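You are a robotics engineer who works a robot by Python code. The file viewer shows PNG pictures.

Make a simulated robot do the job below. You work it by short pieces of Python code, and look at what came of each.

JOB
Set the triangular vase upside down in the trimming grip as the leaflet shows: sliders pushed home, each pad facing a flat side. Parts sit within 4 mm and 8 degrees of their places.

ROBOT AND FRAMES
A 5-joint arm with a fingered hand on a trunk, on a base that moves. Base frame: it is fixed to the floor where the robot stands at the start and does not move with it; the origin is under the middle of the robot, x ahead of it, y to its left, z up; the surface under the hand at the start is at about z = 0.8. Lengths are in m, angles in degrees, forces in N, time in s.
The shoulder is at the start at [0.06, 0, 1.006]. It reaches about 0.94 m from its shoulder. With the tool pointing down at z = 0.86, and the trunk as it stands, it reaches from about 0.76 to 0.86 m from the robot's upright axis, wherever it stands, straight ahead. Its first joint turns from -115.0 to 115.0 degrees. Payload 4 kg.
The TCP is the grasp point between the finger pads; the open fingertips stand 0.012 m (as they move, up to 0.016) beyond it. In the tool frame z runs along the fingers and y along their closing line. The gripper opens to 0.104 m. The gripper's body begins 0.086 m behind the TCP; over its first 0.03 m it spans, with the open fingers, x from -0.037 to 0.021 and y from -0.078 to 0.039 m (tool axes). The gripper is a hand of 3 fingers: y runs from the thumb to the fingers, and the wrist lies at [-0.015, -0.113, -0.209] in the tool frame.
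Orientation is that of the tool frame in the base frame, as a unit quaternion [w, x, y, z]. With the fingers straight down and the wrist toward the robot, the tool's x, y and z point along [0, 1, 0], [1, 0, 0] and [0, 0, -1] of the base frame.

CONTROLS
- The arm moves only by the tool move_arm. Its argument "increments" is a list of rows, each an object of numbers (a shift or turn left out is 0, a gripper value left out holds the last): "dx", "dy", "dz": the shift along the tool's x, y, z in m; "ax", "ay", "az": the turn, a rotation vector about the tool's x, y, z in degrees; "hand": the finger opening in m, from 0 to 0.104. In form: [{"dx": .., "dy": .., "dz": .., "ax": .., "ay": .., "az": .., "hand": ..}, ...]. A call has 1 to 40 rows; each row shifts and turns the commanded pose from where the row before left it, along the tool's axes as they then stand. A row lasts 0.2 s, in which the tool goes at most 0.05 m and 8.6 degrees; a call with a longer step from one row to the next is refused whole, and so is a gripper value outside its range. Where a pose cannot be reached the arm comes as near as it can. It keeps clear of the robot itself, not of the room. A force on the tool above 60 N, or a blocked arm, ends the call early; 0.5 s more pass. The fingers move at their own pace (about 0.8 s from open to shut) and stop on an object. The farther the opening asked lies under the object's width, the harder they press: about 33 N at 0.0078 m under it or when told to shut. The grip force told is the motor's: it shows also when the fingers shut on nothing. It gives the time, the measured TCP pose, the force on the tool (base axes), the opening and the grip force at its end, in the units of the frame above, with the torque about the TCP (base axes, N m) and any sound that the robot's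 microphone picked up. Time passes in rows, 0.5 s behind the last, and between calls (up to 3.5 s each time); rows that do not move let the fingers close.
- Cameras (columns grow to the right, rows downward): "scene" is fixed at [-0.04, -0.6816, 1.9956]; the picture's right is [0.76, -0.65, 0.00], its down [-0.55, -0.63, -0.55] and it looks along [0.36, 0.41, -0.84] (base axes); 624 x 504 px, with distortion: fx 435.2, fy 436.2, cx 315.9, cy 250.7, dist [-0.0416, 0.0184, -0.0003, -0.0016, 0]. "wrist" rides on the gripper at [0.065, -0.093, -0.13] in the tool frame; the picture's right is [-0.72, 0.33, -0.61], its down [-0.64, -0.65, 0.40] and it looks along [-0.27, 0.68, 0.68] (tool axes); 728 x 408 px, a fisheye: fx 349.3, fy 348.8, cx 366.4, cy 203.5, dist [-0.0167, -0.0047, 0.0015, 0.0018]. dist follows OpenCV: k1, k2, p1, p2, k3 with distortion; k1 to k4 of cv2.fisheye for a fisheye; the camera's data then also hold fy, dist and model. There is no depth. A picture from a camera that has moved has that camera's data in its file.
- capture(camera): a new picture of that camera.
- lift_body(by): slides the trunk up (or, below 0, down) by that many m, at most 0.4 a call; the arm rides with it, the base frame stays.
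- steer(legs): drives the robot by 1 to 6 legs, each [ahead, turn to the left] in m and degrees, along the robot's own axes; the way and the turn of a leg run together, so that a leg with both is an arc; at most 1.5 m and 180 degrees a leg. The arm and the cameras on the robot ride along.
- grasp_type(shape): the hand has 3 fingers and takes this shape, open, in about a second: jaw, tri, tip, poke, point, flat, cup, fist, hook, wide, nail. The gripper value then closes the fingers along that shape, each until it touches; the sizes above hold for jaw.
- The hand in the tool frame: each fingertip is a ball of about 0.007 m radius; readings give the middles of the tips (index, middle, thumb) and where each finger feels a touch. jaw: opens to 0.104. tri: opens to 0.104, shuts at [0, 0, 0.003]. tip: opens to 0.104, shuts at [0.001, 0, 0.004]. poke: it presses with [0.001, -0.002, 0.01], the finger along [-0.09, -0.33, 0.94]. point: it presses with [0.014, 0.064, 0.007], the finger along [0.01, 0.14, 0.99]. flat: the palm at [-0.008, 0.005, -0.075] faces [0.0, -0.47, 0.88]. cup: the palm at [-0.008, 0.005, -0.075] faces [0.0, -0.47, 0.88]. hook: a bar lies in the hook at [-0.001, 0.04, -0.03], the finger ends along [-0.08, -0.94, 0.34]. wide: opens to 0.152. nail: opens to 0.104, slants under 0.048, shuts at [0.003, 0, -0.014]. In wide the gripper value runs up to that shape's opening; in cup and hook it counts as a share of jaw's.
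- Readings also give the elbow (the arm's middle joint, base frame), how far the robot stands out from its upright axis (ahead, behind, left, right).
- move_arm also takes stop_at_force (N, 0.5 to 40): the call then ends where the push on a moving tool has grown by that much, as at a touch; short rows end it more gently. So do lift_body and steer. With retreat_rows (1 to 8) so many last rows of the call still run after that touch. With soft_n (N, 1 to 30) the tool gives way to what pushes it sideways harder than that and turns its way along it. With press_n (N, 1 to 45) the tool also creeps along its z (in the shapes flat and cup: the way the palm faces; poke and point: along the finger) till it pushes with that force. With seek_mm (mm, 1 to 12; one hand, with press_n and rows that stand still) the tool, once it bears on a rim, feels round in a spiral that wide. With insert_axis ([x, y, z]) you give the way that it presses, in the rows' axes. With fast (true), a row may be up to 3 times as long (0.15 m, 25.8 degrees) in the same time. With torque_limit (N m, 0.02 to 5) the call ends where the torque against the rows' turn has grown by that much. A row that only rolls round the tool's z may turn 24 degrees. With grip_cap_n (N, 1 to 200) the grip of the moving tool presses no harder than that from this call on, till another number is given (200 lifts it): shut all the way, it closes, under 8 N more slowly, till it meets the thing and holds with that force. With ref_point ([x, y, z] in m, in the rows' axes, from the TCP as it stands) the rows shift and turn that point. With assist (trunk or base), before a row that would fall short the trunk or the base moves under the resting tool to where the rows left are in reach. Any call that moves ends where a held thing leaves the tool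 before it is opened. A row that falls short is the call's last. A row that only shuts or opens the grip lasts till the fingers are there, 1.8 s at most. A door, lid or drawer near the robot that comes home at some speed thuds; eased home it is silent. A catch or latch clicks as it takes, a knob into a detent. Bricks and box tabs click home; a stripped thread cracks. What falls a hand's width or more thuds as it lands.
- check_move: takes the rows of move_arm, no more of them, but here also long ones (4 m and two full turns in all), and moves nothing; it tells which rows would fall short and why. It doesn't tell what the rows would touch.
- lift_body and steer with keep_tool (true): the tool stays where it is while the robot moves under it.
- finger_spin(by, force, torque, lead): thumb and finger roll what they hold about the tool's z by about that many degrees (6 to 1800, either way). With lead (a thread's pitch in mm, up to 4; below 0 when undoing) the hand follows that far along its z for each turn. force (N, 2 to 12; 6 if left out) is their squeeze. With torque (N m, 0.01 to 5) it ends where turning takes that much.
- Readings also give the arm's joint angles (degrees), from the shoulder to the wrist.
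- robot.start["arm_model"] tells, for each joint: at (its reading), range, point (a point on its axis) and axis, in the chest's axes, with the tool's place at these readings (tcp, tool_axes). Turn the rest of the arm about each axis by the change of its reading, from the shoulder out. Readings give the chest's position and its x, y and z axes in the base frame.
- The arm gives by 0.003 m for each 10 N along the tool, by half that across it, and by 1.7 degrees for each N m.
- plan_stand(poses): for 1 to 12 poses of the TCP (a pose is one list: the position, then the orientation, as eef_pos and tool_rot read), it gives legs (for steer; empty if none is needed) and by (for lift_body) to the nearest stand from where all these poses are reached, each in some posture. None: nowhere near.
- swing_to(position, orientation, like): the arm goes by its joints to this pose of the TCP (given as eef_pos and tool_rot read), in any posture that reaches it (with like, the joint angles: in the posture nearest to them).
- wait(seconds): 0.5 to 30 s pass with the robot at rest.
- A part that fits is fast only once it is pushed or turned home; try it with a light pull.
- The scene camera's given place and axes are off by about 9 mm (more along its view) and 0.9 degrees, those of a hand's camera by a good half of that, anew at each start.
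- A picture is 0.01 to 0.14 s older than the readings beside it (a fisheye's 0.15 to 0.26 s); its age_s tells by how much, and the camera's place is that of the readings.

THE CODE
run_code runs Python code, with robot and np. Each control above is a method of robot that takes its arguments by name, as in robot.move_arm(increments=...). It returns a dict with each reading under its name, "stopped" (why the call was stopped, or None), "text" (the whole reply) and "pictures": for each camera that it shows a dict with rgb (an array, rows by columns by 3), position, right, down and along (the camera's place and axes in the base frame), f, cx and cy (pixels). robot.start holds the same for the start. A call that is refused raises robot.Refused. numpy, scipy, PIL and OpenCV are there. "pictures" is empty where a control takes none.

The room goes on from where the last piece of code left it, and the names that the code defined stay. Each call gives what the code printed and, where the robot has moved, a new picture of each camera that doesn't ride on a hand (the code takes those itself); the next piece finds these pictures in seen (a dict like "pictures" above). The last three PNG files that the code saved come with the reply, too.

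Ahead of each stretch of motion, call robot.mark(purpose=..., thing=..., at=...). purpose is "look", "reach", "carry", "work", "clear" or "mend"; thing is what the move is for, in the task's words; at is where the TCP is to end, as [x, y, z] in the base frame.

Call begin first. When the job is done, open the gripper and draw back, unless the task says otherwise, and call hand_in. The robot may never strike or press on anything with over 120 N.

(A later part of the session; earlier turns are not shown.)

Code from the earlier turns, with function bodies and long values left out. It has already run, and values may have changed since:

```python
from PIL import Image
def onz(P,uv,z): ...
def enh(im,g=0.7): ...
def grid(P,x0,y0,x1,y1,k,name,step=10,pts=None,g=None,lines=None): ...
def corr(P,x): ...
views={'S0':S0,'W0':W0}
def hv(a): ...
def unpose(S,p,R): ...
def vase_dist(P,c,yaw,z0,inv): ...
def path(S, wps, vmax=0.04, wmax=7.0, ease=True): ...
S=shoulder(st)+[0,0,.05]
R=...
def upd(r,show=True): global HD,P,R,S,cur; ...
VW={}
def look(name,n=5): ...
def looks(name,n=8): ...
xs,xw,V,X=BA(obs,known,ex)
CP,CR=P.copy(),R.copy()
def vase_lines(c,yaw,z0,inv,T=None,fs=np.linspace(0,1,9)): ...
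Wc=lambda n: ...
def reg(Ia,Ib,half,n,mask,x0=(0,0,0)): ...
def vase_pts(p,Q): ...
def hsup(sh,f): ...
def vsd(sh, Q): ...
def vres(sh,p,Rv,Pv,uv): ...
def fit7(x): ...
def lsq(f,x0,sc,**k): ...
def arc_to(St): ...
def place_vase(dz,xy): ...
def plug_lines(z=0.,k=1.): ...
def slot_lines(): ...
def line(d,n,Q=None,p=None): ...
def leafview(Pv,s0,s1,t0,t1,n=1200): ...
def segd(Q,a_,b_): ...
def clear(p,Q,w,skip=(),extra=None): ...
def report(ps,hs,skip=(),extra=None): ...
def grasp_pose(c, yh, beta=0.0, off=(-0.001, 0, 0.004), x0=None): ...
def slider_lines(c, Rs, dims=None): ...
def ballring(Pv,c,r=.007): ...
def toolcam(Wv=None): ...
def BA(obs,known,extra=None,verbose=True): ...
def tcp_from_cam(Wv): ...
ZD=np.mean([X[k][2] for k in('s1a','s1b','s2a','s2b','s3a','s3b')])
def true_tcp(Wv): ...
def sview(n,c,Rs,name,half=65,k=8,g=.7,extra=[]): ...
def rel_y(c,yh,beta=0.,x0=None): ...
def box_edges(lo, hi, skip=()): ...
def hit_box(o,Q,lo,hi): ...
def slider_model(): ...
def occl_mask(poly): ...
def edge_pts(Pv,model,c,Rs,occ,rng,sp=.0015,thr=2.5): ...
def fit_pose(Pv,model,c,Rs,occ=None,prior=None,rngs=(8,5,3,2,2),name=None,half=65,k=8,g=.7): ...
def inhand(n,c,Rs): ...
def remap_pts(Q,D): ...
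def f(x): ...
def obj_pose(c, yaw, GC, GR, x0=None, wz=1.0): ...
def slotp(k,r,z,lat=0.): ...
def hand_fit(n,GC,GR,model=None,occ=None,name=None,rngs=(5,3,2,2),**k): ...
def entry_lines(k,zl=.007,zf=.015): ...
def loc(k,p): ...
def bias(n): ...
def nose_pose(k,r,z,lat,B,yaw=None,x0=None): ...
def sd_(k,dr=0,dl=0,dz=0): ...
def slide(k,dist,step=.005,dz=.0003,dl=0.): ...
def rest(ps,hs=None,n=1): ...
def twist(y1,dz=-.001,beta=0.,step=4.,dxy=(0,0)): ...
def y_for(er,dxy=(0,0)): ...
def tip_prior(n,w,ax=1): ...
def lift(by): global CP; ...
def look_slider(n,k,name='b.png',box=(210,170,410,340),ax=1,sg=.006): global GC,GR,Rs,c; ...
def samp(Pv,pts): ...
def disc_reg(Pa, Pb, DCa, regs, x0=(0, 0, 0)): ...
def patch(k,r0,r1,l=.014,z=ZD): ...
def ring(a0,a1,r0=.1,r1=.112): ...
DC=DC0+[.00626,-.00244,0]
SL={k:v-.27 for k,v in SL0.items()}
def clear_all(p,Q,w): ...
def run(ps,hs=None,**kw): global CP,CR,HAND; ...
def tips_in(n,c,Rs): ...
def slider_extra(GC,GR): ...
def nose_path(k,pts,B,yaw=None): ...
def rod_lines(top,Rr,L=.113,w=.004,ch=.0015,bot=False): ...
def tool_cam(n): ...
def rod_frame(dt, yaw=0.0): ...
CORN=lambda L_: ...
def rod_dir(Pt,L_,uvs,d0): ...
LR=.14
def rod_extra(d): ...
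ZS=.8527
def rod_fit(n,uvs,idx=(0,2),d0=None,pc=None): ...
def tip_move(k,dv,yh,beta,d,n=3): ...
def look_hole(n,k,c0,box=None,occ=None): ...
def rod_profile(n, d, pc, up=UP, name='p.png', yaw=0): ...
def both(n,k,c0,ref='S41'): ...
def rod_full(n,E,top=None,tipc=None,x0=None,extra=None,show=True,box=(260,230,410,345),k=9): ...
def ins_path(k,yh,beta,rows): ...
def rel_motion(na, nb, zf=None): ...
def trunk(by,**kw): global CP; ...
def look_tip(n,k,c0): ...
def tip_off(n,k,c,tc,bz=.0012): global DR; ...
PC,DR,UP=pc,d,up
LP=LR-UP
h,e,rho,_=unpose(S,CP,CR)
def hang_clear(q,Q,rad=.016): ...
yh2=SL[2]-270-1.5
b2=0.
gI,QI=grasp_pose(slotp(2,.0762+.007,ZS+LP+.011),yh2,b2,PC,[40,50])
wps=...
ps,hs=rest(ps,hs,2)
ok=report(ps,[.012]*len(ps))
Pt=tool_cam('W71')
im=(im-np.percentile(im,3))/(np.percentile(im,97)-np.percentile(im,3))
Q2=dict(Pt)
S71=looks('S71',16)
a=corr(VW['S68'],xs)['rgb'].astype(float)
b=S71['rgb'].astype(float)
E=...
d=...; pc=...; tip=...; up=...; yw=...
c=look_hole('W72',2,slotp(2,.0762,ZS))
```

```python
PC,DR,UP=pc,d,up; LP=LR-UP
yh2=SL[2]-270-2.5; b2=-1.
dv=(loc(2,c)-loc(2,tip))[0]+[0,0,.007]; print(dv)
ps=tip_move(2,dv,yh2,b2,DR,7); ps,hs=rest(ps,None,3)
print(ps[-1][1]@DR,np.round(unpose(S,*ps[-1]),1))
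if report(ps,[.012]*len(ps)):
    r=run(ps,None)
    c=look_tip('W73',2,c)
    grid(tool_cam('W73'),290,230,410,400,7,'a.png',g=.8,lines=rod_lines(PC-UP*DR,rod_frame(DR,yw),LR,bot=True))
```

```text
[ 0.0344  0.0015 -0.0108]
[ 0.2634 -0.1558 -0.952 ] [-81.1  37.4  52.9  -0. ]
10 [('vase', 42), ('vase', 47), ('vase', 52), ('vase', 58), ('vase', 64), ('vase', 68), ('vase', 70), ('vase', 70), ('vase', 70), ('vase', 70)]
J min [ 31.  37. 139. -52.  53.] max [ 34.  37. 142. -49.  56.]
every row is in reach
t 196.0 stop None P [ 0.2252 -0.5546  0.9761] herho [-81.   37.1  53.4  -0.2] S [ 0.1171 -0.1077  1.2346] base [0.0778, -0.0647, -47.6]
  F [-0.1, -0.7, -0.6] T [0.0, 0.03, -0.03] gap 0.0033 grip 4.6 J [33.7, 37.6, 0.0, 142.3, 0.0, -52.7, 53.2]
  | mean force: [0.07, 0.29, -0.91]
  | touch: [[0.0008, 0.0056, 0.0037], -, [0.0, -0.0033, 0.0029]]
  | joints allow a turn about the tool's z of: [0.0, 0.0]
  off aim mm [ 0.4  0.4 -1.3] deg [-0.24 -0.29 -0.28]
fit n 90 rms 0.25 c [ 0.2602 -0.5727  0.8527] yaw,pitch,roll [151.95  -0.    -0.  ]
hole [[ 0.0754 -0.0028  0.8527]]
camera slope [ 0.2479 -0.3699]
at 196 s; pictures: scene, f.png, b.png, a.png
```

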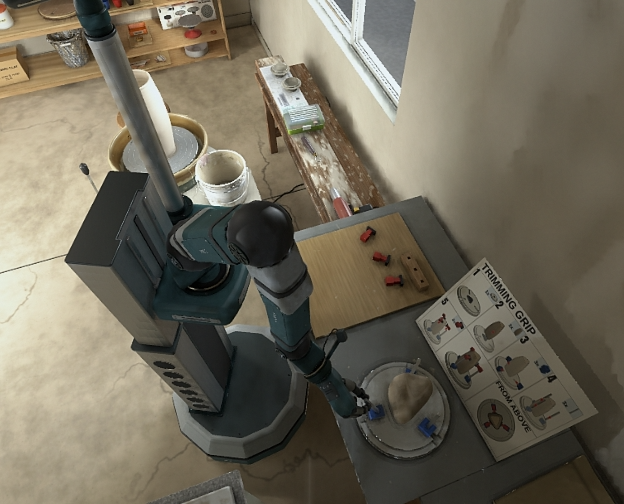

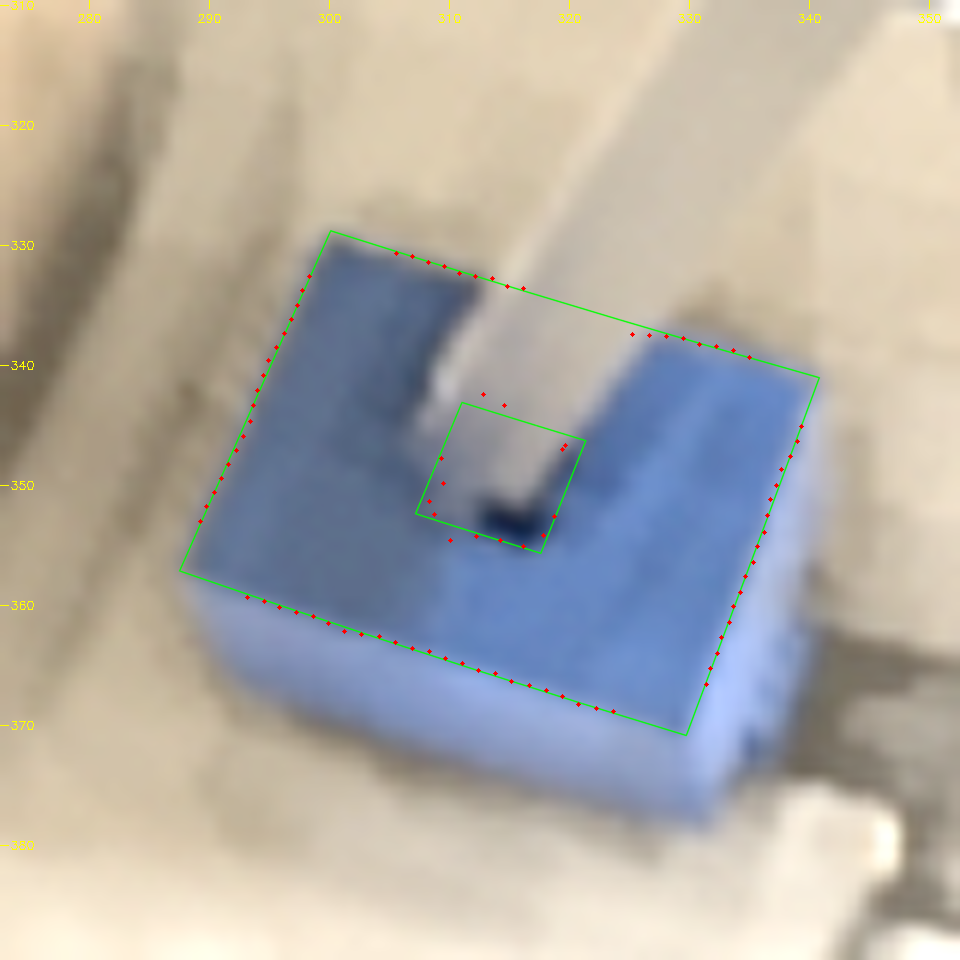

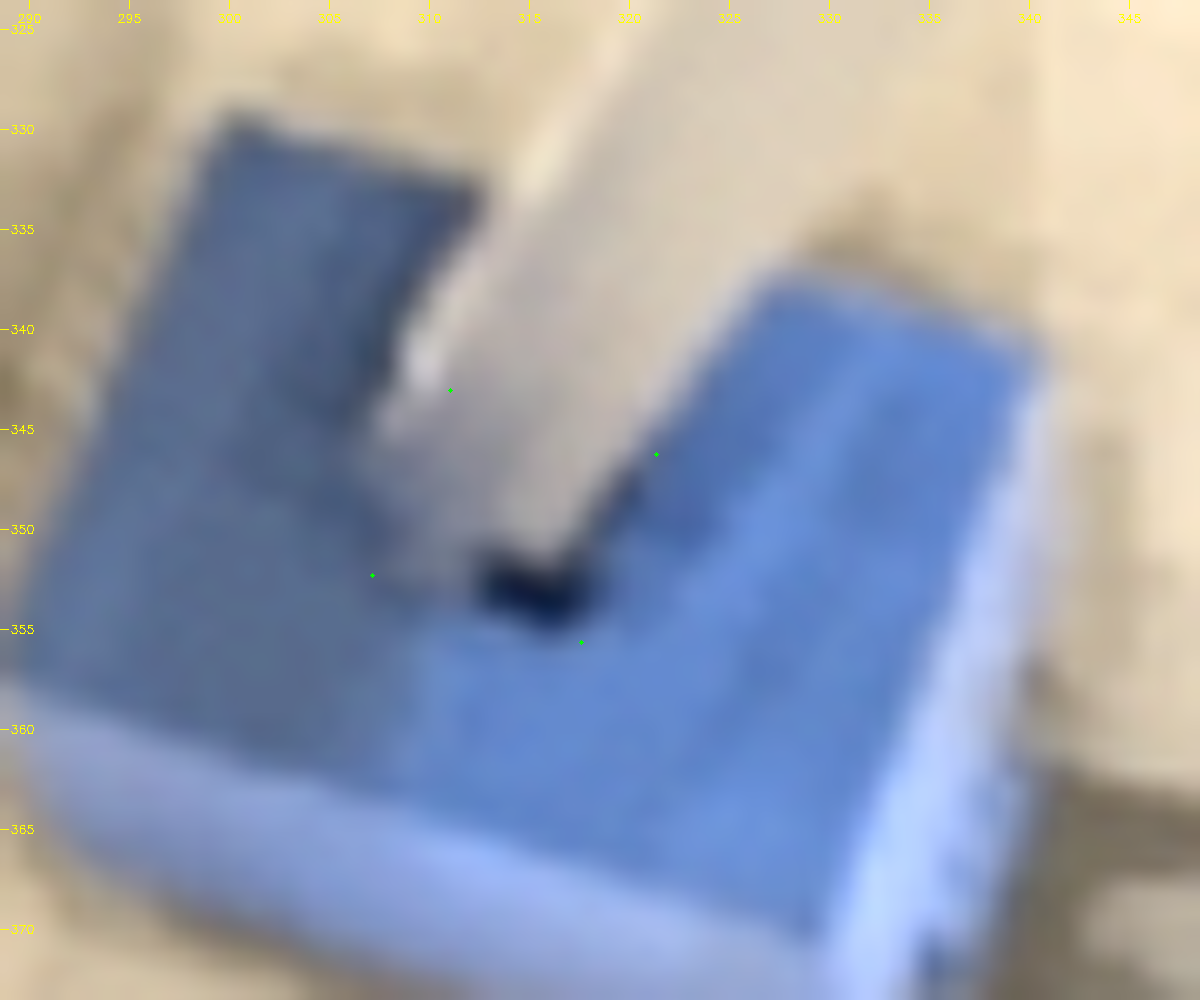

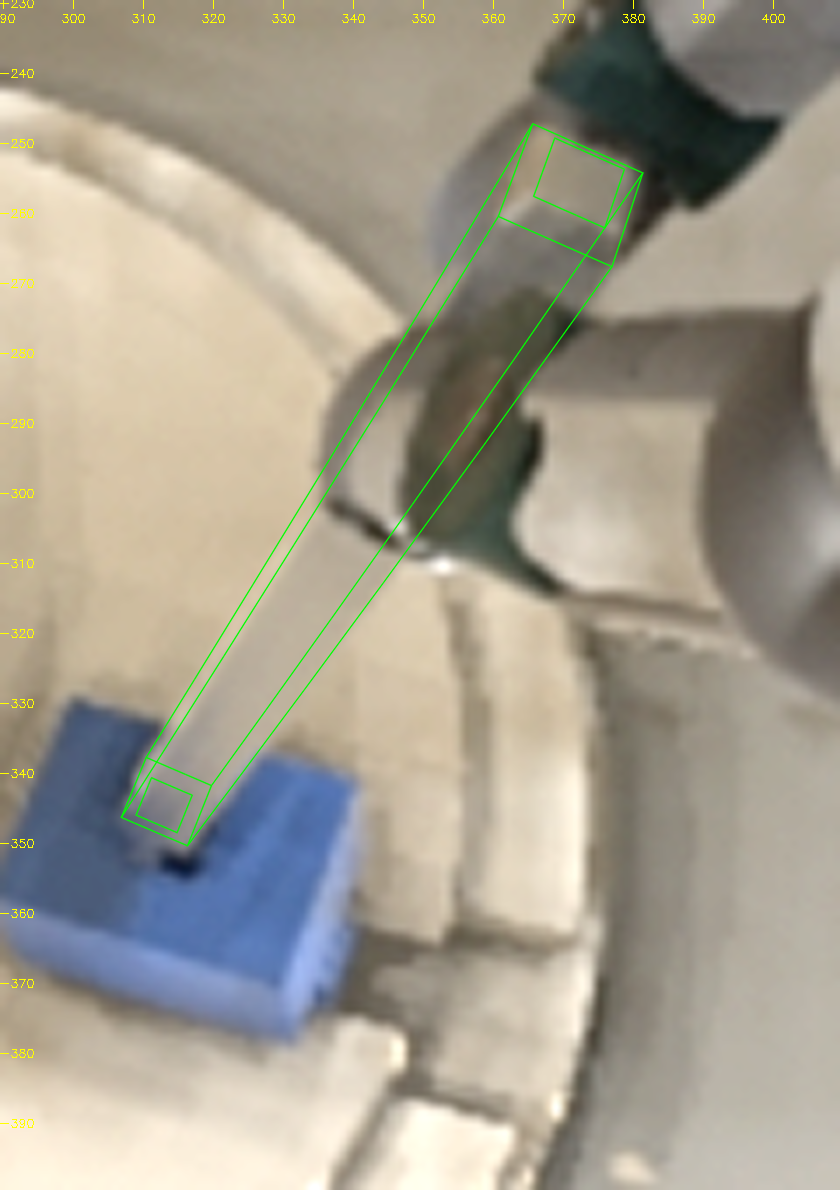

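```python
dv=tip_off('W73',2,c,{'n':(306.1,347.6),'u':(309.4,339),'l':(316,351.9)})
print(loc(2,DC+CR@DR)[0,:2])
```

```text
dir tool deg [-21.54  -1.65] res [-0.  -0.1  0.7  0.1 -0.6  0. ] base dir [ 0.275 -0.15  -0.95 ]
tip-hole (r,lat,h) mm [-1.2   0.35  4.97]
[-0.3057  0.0013]
at 196 s; pictures: none, as the robot has not moved
```

```python
print(cur.keys())
print(cur['text'])
Wp=look('W74'); Image.fromarray(Wp['rgb']).resize((1456,816),Image.LANCZOS).save('a.png')
Sp=looks('S74'); grid(Sp,230,220,420,400,5,'c.png',step=20,g=.8)
```

```text
dict_keys(['stopped', 'text', 'clock', 'eef_pos', 'tool_rot', 'wrist_force', 'mean force', 'torque', 'finger_gap', 'finger_force', 'shape', 'fingertips', 'touch', 'joint angles', 'elbow', "joints allow a turn about the tool's z of", 'trunk travel left (down, up)', 'robot x, y, heading', 'stands out', 'chest position', 'chest axes', 'pictures'])
clock: 196.0
eef_pos: [0.2252, -0.5546, 0.9761]
tool_rot: [0.099, 0.907, -0.248, 0.325]
wrist_force: [-0.1, -0.7, -0.6]
mean force: [0.07, 0.29, -0.91]
torque: [0.0, 0.03, -0.03]
finger_gap: 0.0033
finger_force: 4.6
shape: tip
fingertips: [[0.0015, 0.0081, 0.0041], [-0.009, -0.0014, -0.0567], [-0.0003, -0.0098, 0.0027]]
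touch: [[0.0008, 0.0056, 0.0037], -, [0.0, -0.0033, 0.0029]]
joint angles: [33.7, 37.6, 0.0, 142.3, 0.0, -52.7, 53.2]
elbow: [0.1519, -0.3414, 1.4804]
joints allow a turn about the tool's z of: [0.0, 0.0]
trunk travel left (down, up): [-0.748, 0.242]
robot x, y, heading: [0.0778, -0.0647, -47.6]
stands out: [0.478, 0.286, 0.326, 0.326]
chest position: [0.0766, -0.0635, 1.2346]
chest axes: [[0.6756, -0.7372, -0.0001], [0.7372, 0.6756, 0.0001], [0.0, -0.0001, 1.0]]
at 196 s; pictures: a.png, c.png
```

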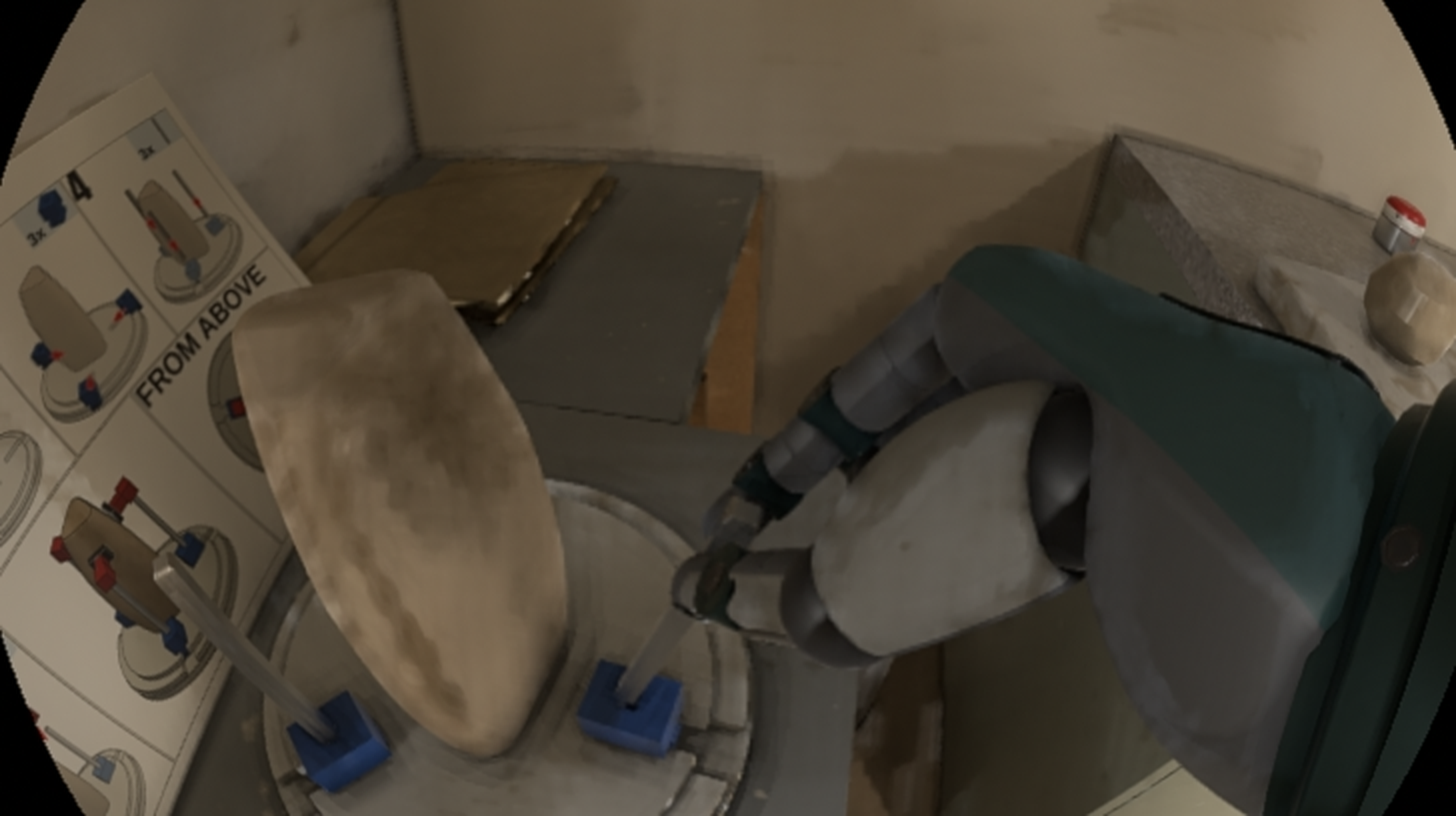

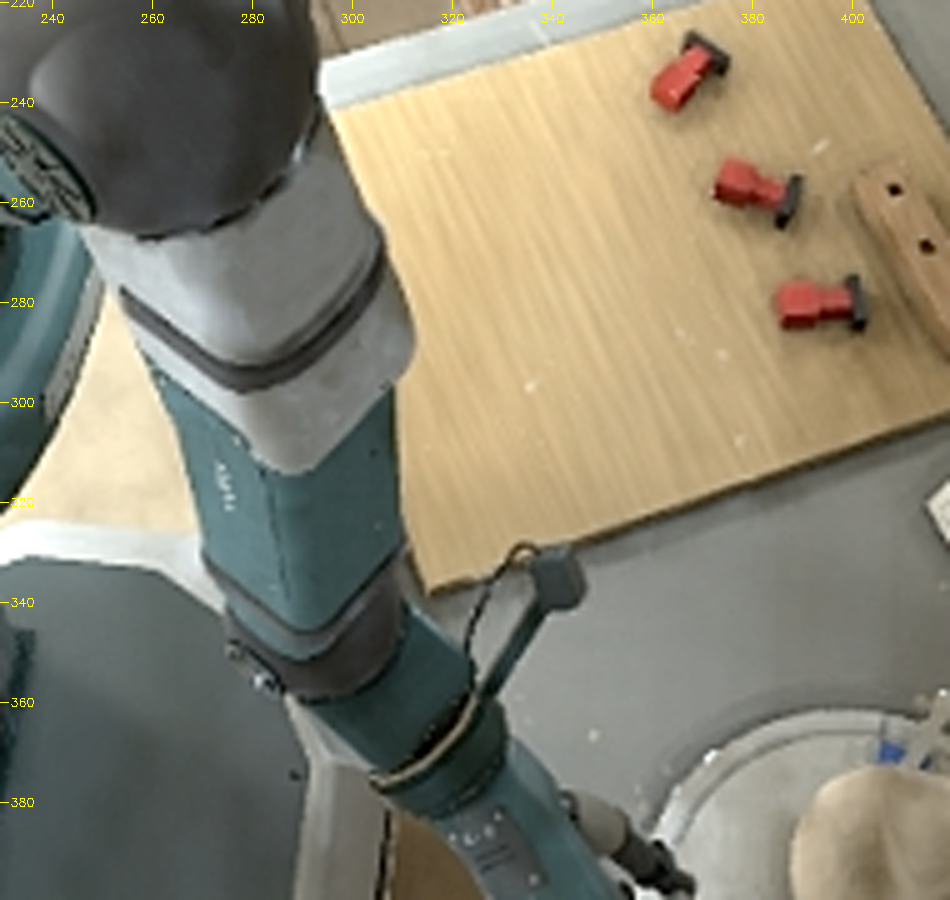

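```python
c=look_tip('W74',2,c)
dv=tip_off('W74',2,c,{'n':(306.1,347.6),'u':(309.4,339),'l':(316,351.9)})
print(loc(2,CP+CR@PC),loc(2,CP+CR@(PC+LP*DR)), CP-P)
Pt=tool_cam('W74')
grid(Pt,281,322,341,372,20,'a.png',g=.8,step=5,lines=rod_lines(PC-UP*DR,rod_frame(DR,yw),LR,bot=True))
```

```text
fit n 90 rms 0.25 c [ 0.2602 -0.5727  0.8527] yaw,pitch,roll [151.94  -0.    -0.  ]
hole [[ 0.0754 -0.0028  0.8527]]
camera slope [ 0.2479 -0.3699]
dir tool deg [-21.54  -1.65] res [-0.  -0.1  0.7  0.1 -0.6  0. ] base dir [ 0.275 -0.15  -0.95 ]
tip-hole (r,lat,h) mm [-1.2   0.36  4.97]
[[ 0.1127 -0.0008  0.9762]] [[ 0.0754 -0.0007  0.86  ]] [-0.0004 -0.0004  0.0013]
at 196 s; pictures: f.png, b.png, a.png
```

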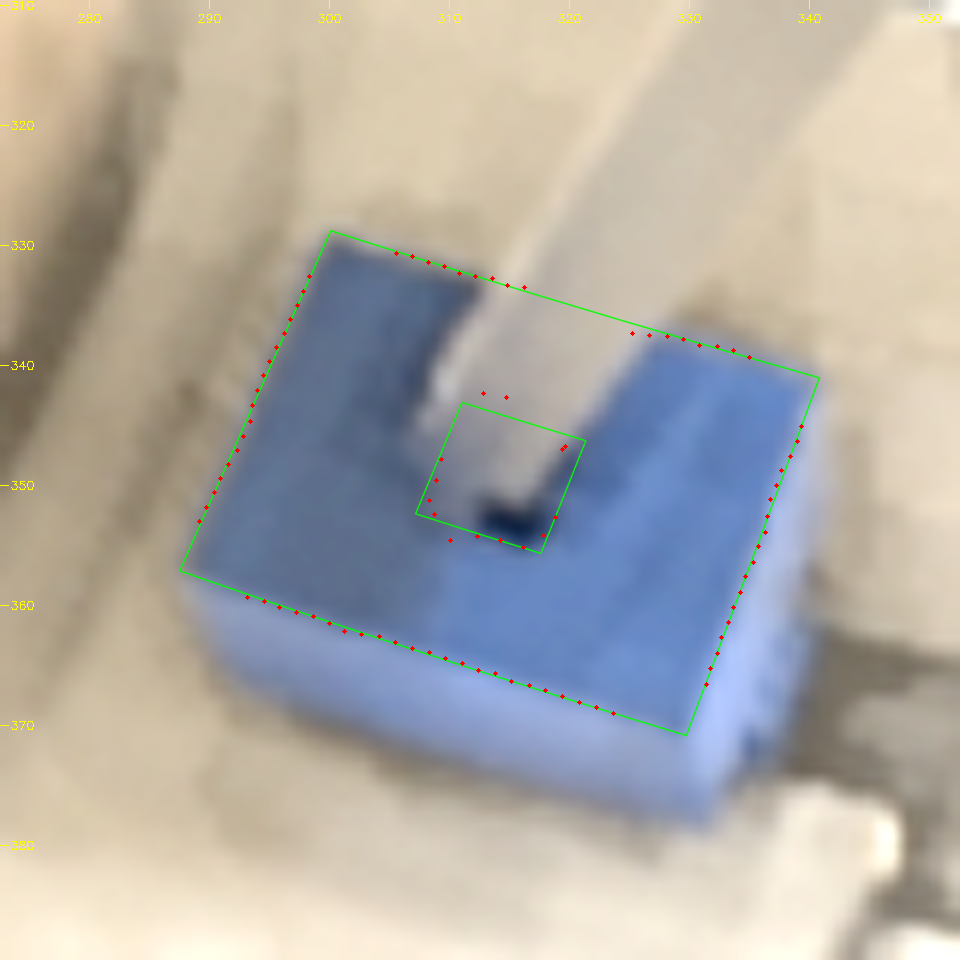

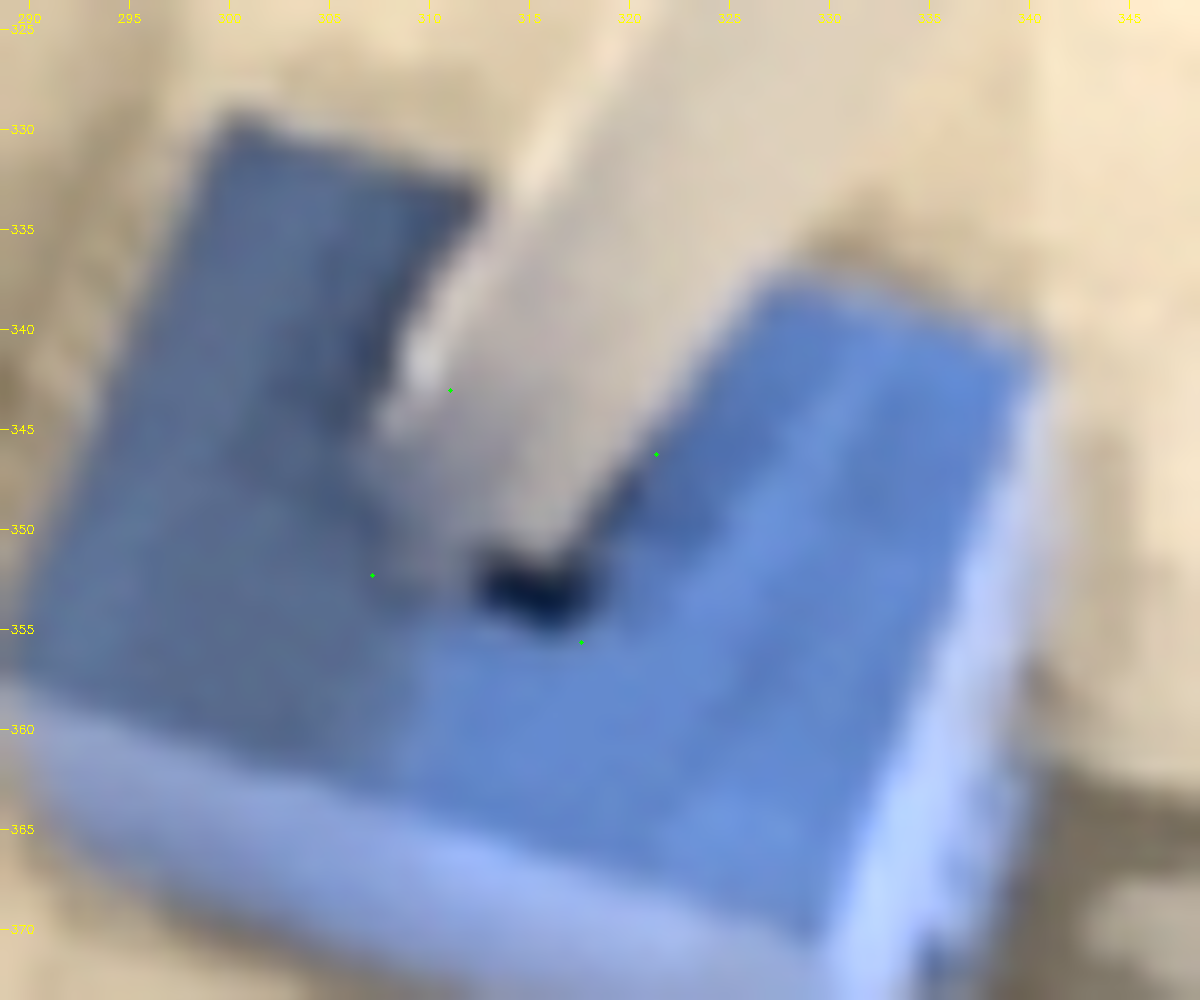

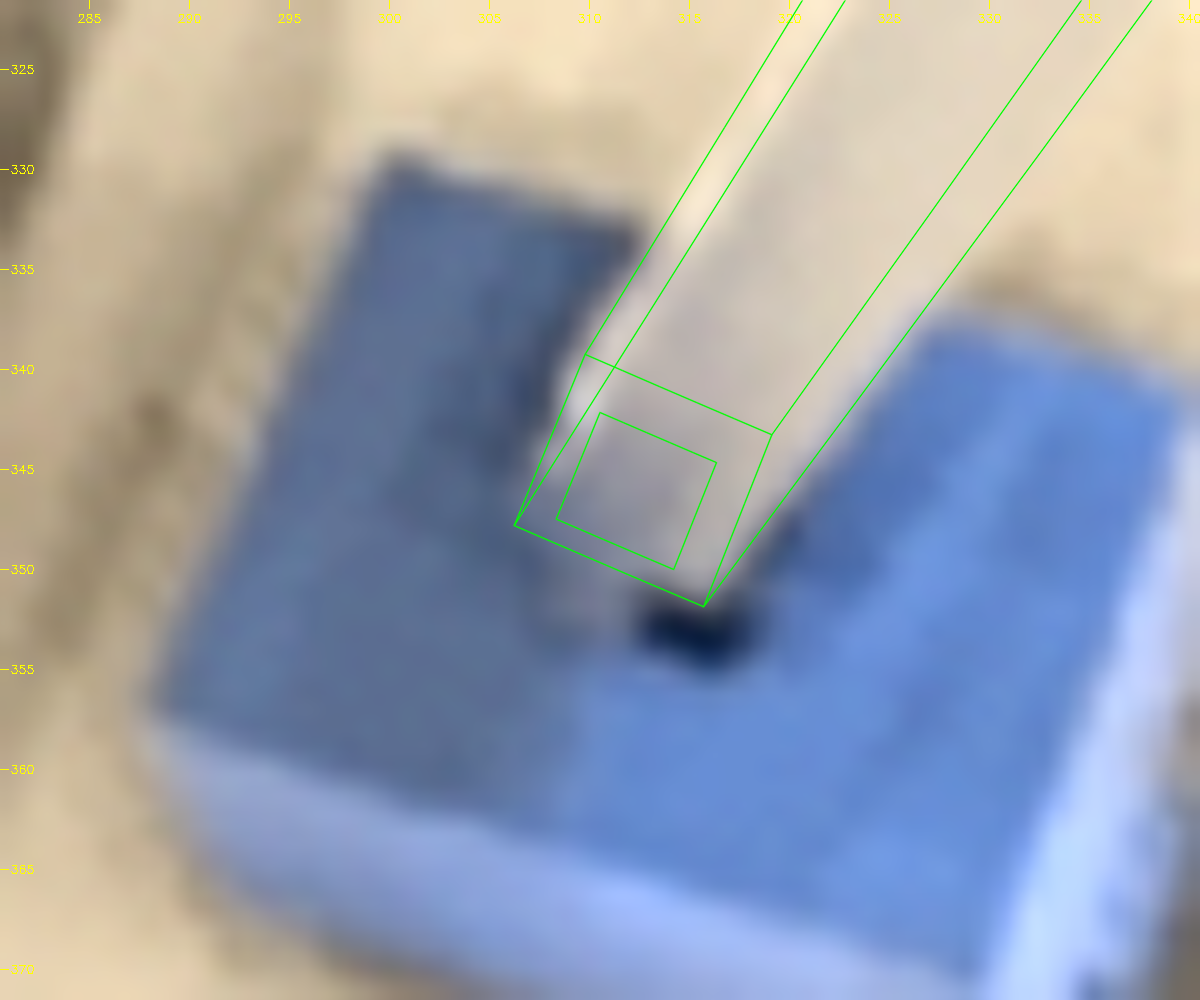

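```python
robot.mark(purpose='carry',thing='third rod',at=[float(x) for x in (CP+[0,0,-.009])])
r=trunk(-.009,stop_at_force=1.5)
c=look_tip('W75',2,c)
Pt=tool_cam('W75')
grid(Pt,281,322,341,372,20,'a.png',g=.8,step=5,lines=rod_lines(PC-UP*DR,rod_frame(DR,yw),LR,bot=True))
dv=tip_off('W75',2,c,{'n':(306.1,347.6),'u':(309.4,339),'l':(316,351.9)})
```

```text
t 197.2 stop None P [ 0.2242 -0.5537  0.9681] herho [-81.2  37.1  53.1  -0.1] S [ 0.1179 -0.1085  1.226 ] base [0.0778, -0.0647, -47.6]
  F [-0.7, -0.3, -0.5] T [0.02, 0.01, 0.02] gap 0.0049 grip 5.4 J [33.7, 37.5, 0.0, 142.3, 0.0, -52.7, 53.2]
  | touch: [[-0.0001, 0.0042, 0.0038], -, [0.0, -0.0029, 0.0031]]
trunk moved -0.0086
  vs tracked [-0.6  1.3 -0.3]
fit n 93 rms 0.30 c [ 0.26   -0.5729  0.8527] yaw,pitch,roll [151.87   0.    -0.  ]
hole [[ 0.0755 -0.0025  0.8527]]
camera slope [ 0.2554 -0.3845]
dir tool deg [-21.54  -1.65] res [-0.  -0.1  0.7  0.1 -0.6  0. ] base dir [ 0.273 -0.151 -0.95 ]
tip-hole (r,lat,h) mm [-0.84  0.19 -3.17]
at 197 s; pictures: scene, f.png, b.png, a.png
```

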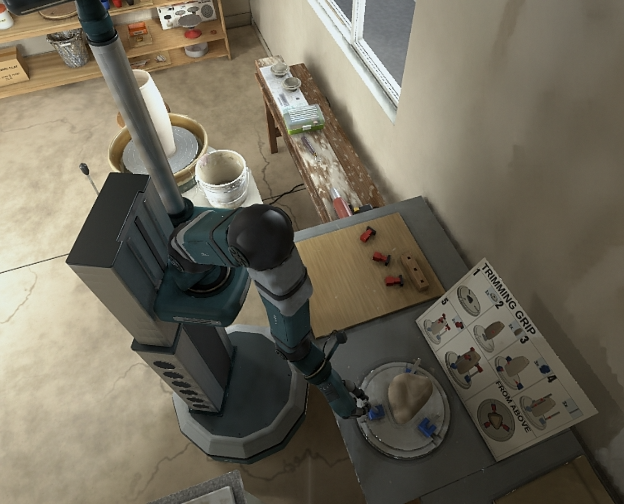

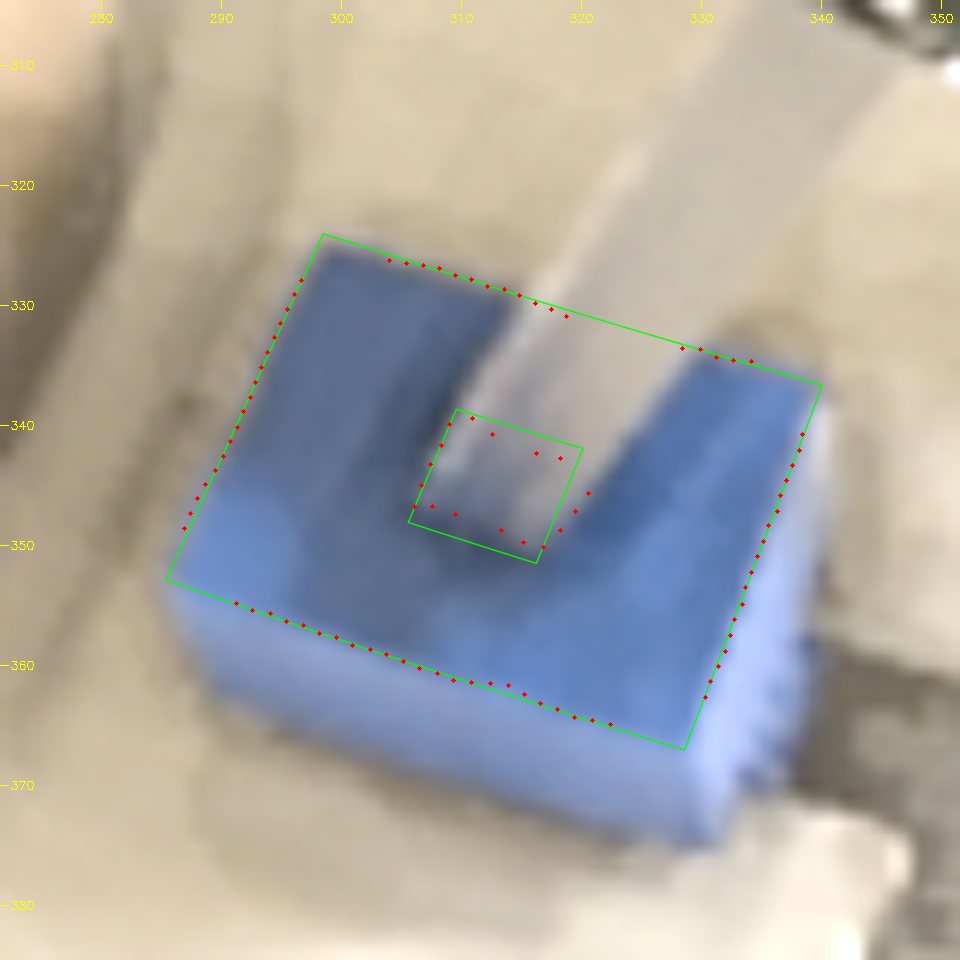

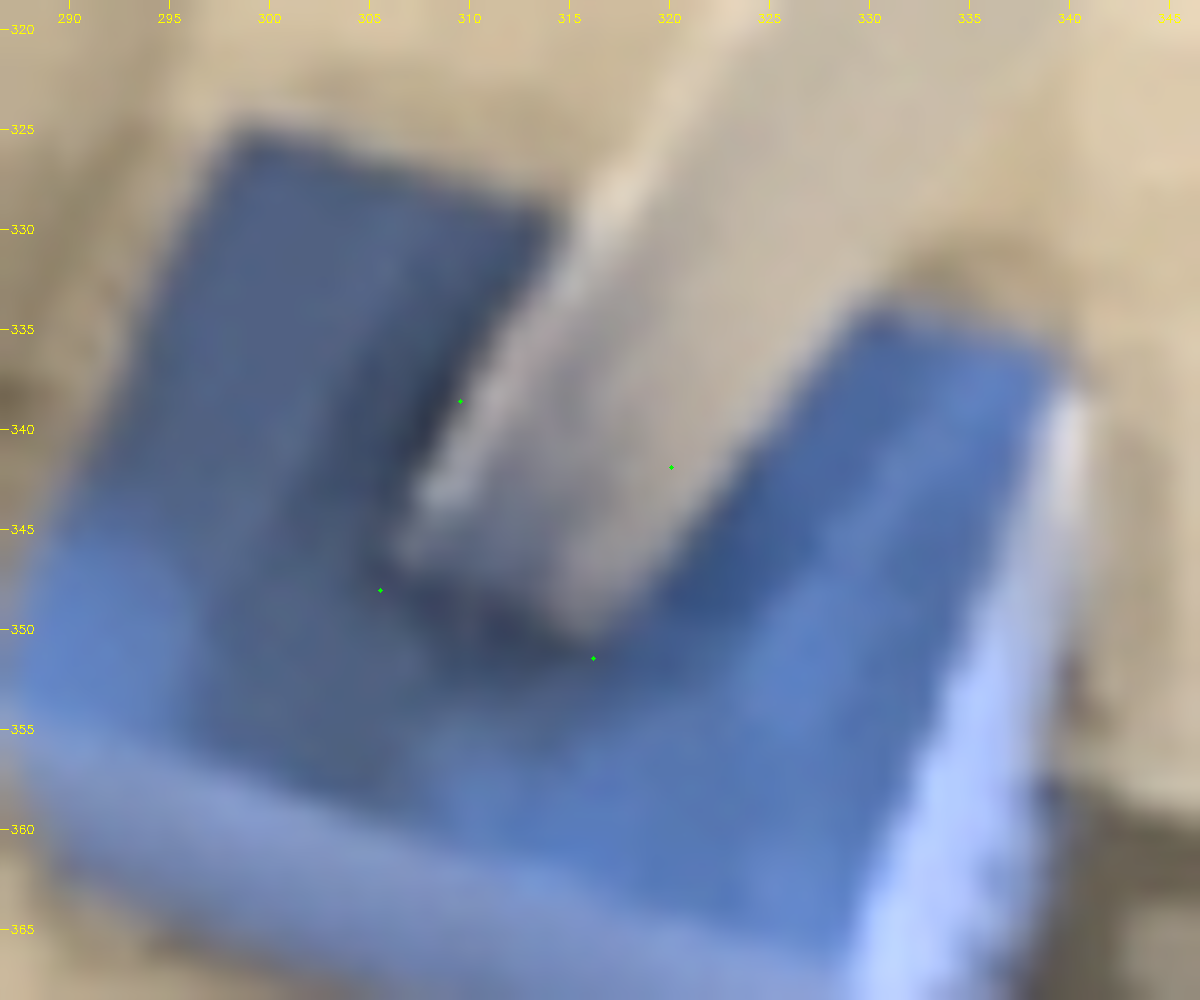

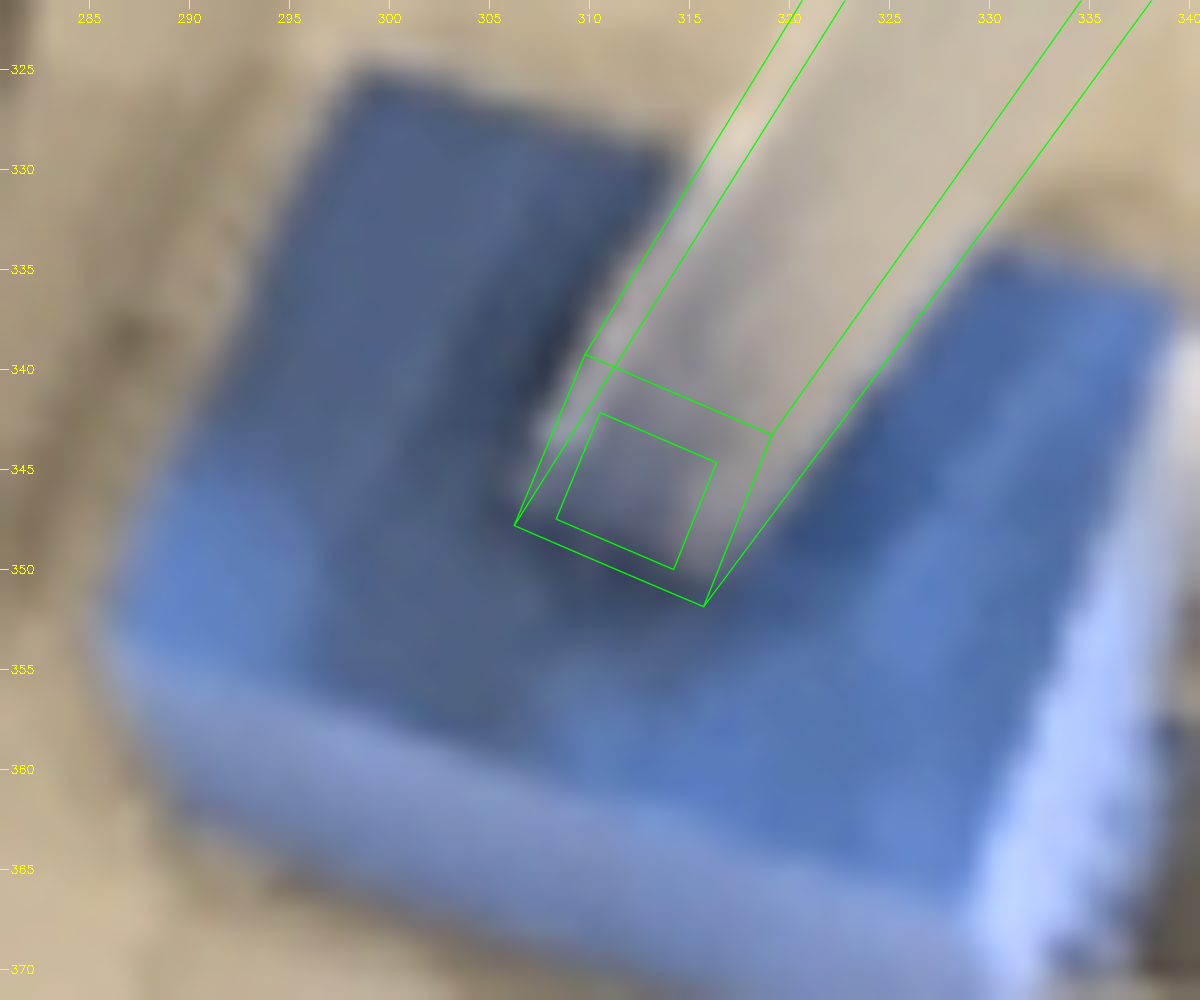

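```python
th0=np.radians(17.8); rows=[]
for th,dep in [(17,3.2),(15.5,3.4),(13.5,3.7),(11.5,4.1),(9.5,4.6),(7.5,5.2),(5.5,6.0),(3.8,7),(2.3,8.2),(1.1,9.6),(.3,11.5),(0,14),(0,16.5),(0,19)]:
    t=np.radians(th); rows.append((LP*(np.sin(t)-np.sin(th0))+.0008*min(1,(17.8-th)/8),0,LP*(np.cos(t)-np.cos(th0))-(dep-3.1)*1e-3))
ps=ins_path(2,yh2,b2,rows)
print([clear_all(q,Q,.008)[0] for q,Q in ps]); ok=report(ps,[.008]*len(ps),skip=('S2',))
print(np.degrees(np.arctan2(CR[1,1],CR[0,1])),yh2,np.degrees(np.arcsin(-CR[2,1])),b2, ps[-1][0])
```

```text
[67, 64, 60, 56, 52, 48, 44, 40, 37, 34, 32, 31, 31, 31]
14 [('vase', 67), ('vase', 64), ('vase', 60), ('vase', 56), ('vase', 52), ('vase', 48), ('vase', 44), ('vase', 40), ('vase', 37), ('vase', 34), ('vase', 32), ('vase', 31), ('vase', 31), ('vase', 31)]
J min [ 30.  37. 138. -58.  53.] max [ 33.  43. 142. -52.  58.]
every row is in reach
-120.6813296751476 -120.67000000000002 -0.9999999996026064 -1.0 [ 0.2569 -0.5722  0.9581]
at 197 s; pictures: scene
```

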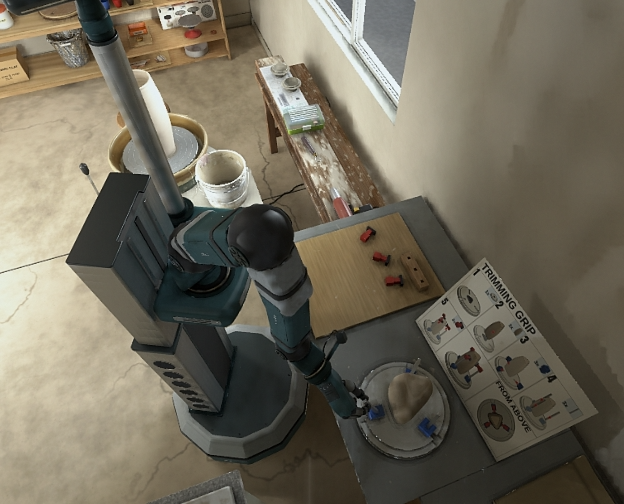

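```python
robot.mark(purpose='carry',thing='third rod',at=[float(x) for x in ps[-1][0]])
r=run(ps,stop_at_force=3)
Wp=look('W76'); Image.fromarray(Wp['rgb']).resize((1456,816),Image.LANCZOS).save('a.png')
grid(Wp,240,220,420,380,6,'b.png',g=.8)
print(loc(2,P+R@PC))
```

```text
t 200.3 stop None P [ 0.2543 -0.5707  0.9585] herho [-78.2  33.3  58.2   0.3] S [ 0.1178 -0.1088  1.2261] base [0.0778, -0.0647, -47.6]
  F [-0.4, 1.5, 0.9] T [0.02, 0.01, -0.01] gap 0.0054 grip 5.1 J [30.5, 43.1, 0.0, 138.4, 0.0, -58.2, 58.4]
  | touch: [[0.0016, 0.0053, 0.0037], -, [0.0001, -0.0025, 0.0029]]
  | joints allow a turn about the tool's z of: [0.0, 0.0]
  off aim mm [-2.6  1.5  0.4] deg [-0.16 -0.05 -0.06]
[[ 0.0792 -0.0009  0.9575]]
at 200 s; pictures: scene, a.png, b.png
```

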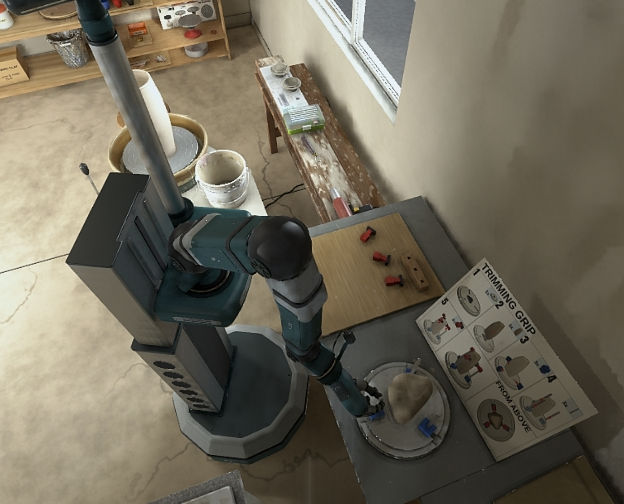

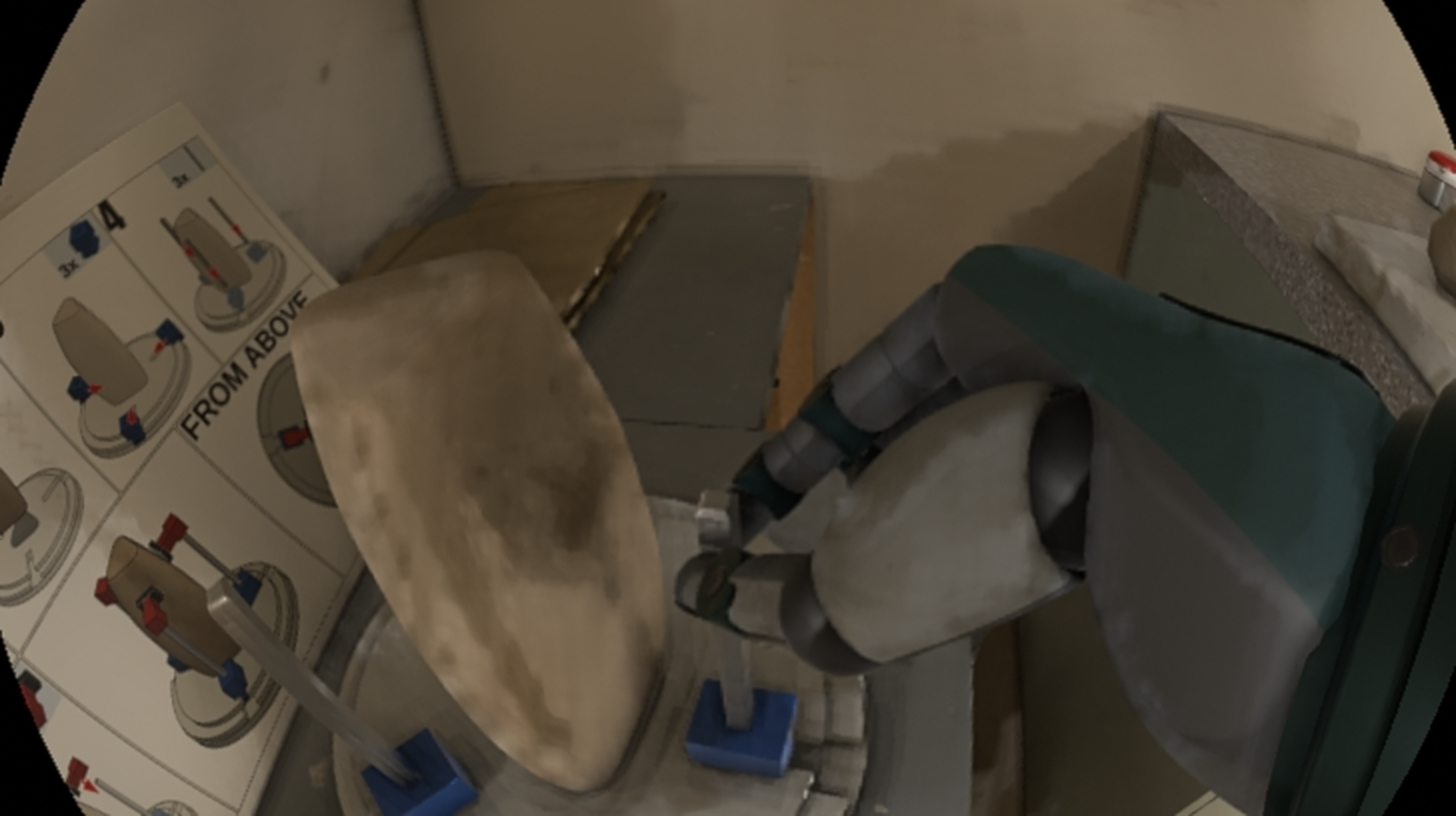

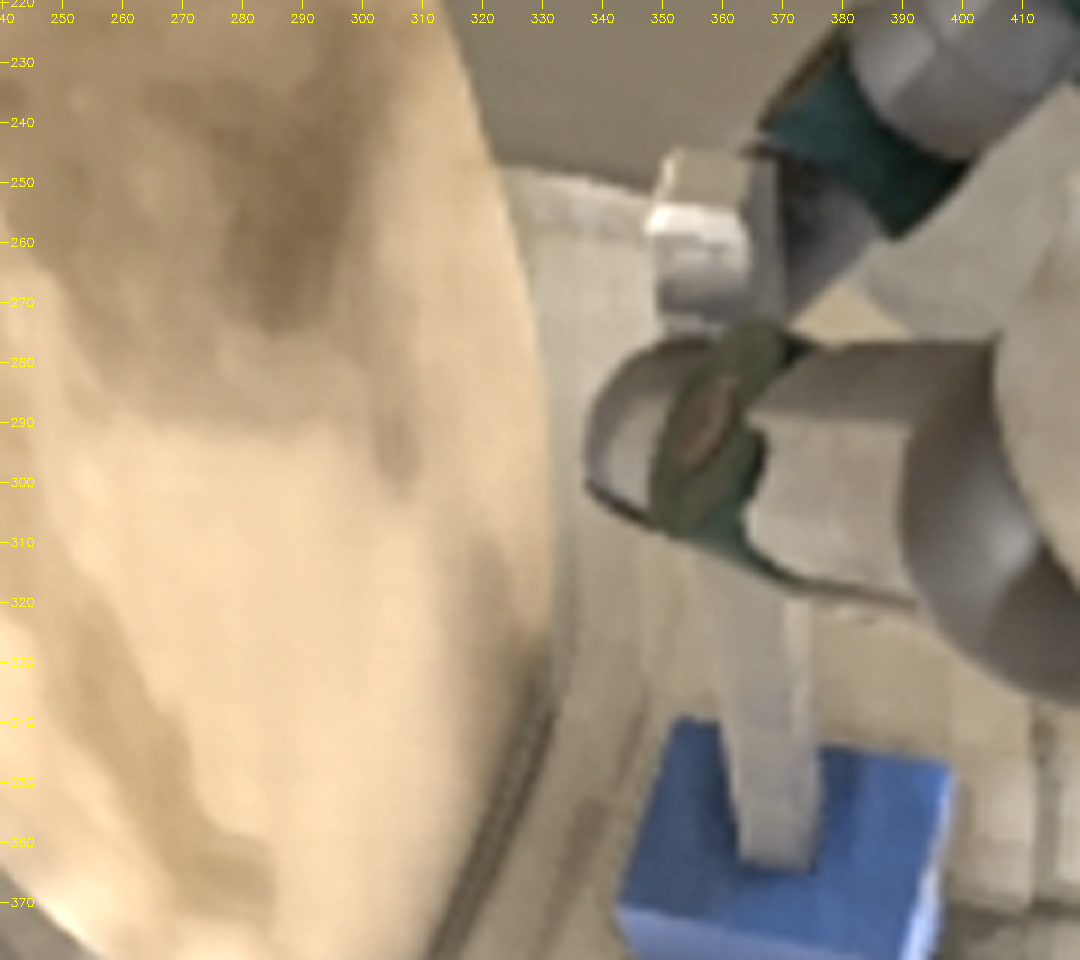

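```python
print(cur['mean force'] if 'mean force' in cur else None)
c=look_hole('W76',2,c); Pv=Wc('W76')
# rod top position from pixel
for z in (.972,.975,.978,.981):
    print(z,loc(2,onz(Pv,np.array([[357.5,249.5]]),z)))
top=np.r_[(P+R@PC)[:2],.975]
p_,Q_=tcp_from_cam(views['W76']); top=np.r_[(p_+Q_@PC)[:2],.975]; print(loc(2,top))
d=top-np.r_[c[:2],ZS]; d/=np.linalg.norm(d); xx=hv(SL[2]); xx=xx-d*(xx@d); Rr=np.c_[xx,np.cross(d,xx),d]
grid(Pv,300,220,420,380,7,'b.png',g=.8,lines=rod_lines(top,Rr,.975-ZS))
```

```text
None
fit n 88 rms 0.37 c [ 0.2595 -0.5718  0.8527] yaw,pitch,roll [152.17  -0.01  -0.  ]
hole [[ 0.0764 -0.0032  0.8527]]
0.972 [[ 0.0772 -0.0007  0.972 ]]
0.975 [[ 0.0783 -0.0032  0.975 ]]
0.978 [[ 0.0793 -0.0057  0.978 ]]
0.981 [[ 0.0804 -0.0082  0.981 ]]
[[ 0.0776 -0.0025  0.975 ]]
at 200 s; pictures: f.png, b.png
```

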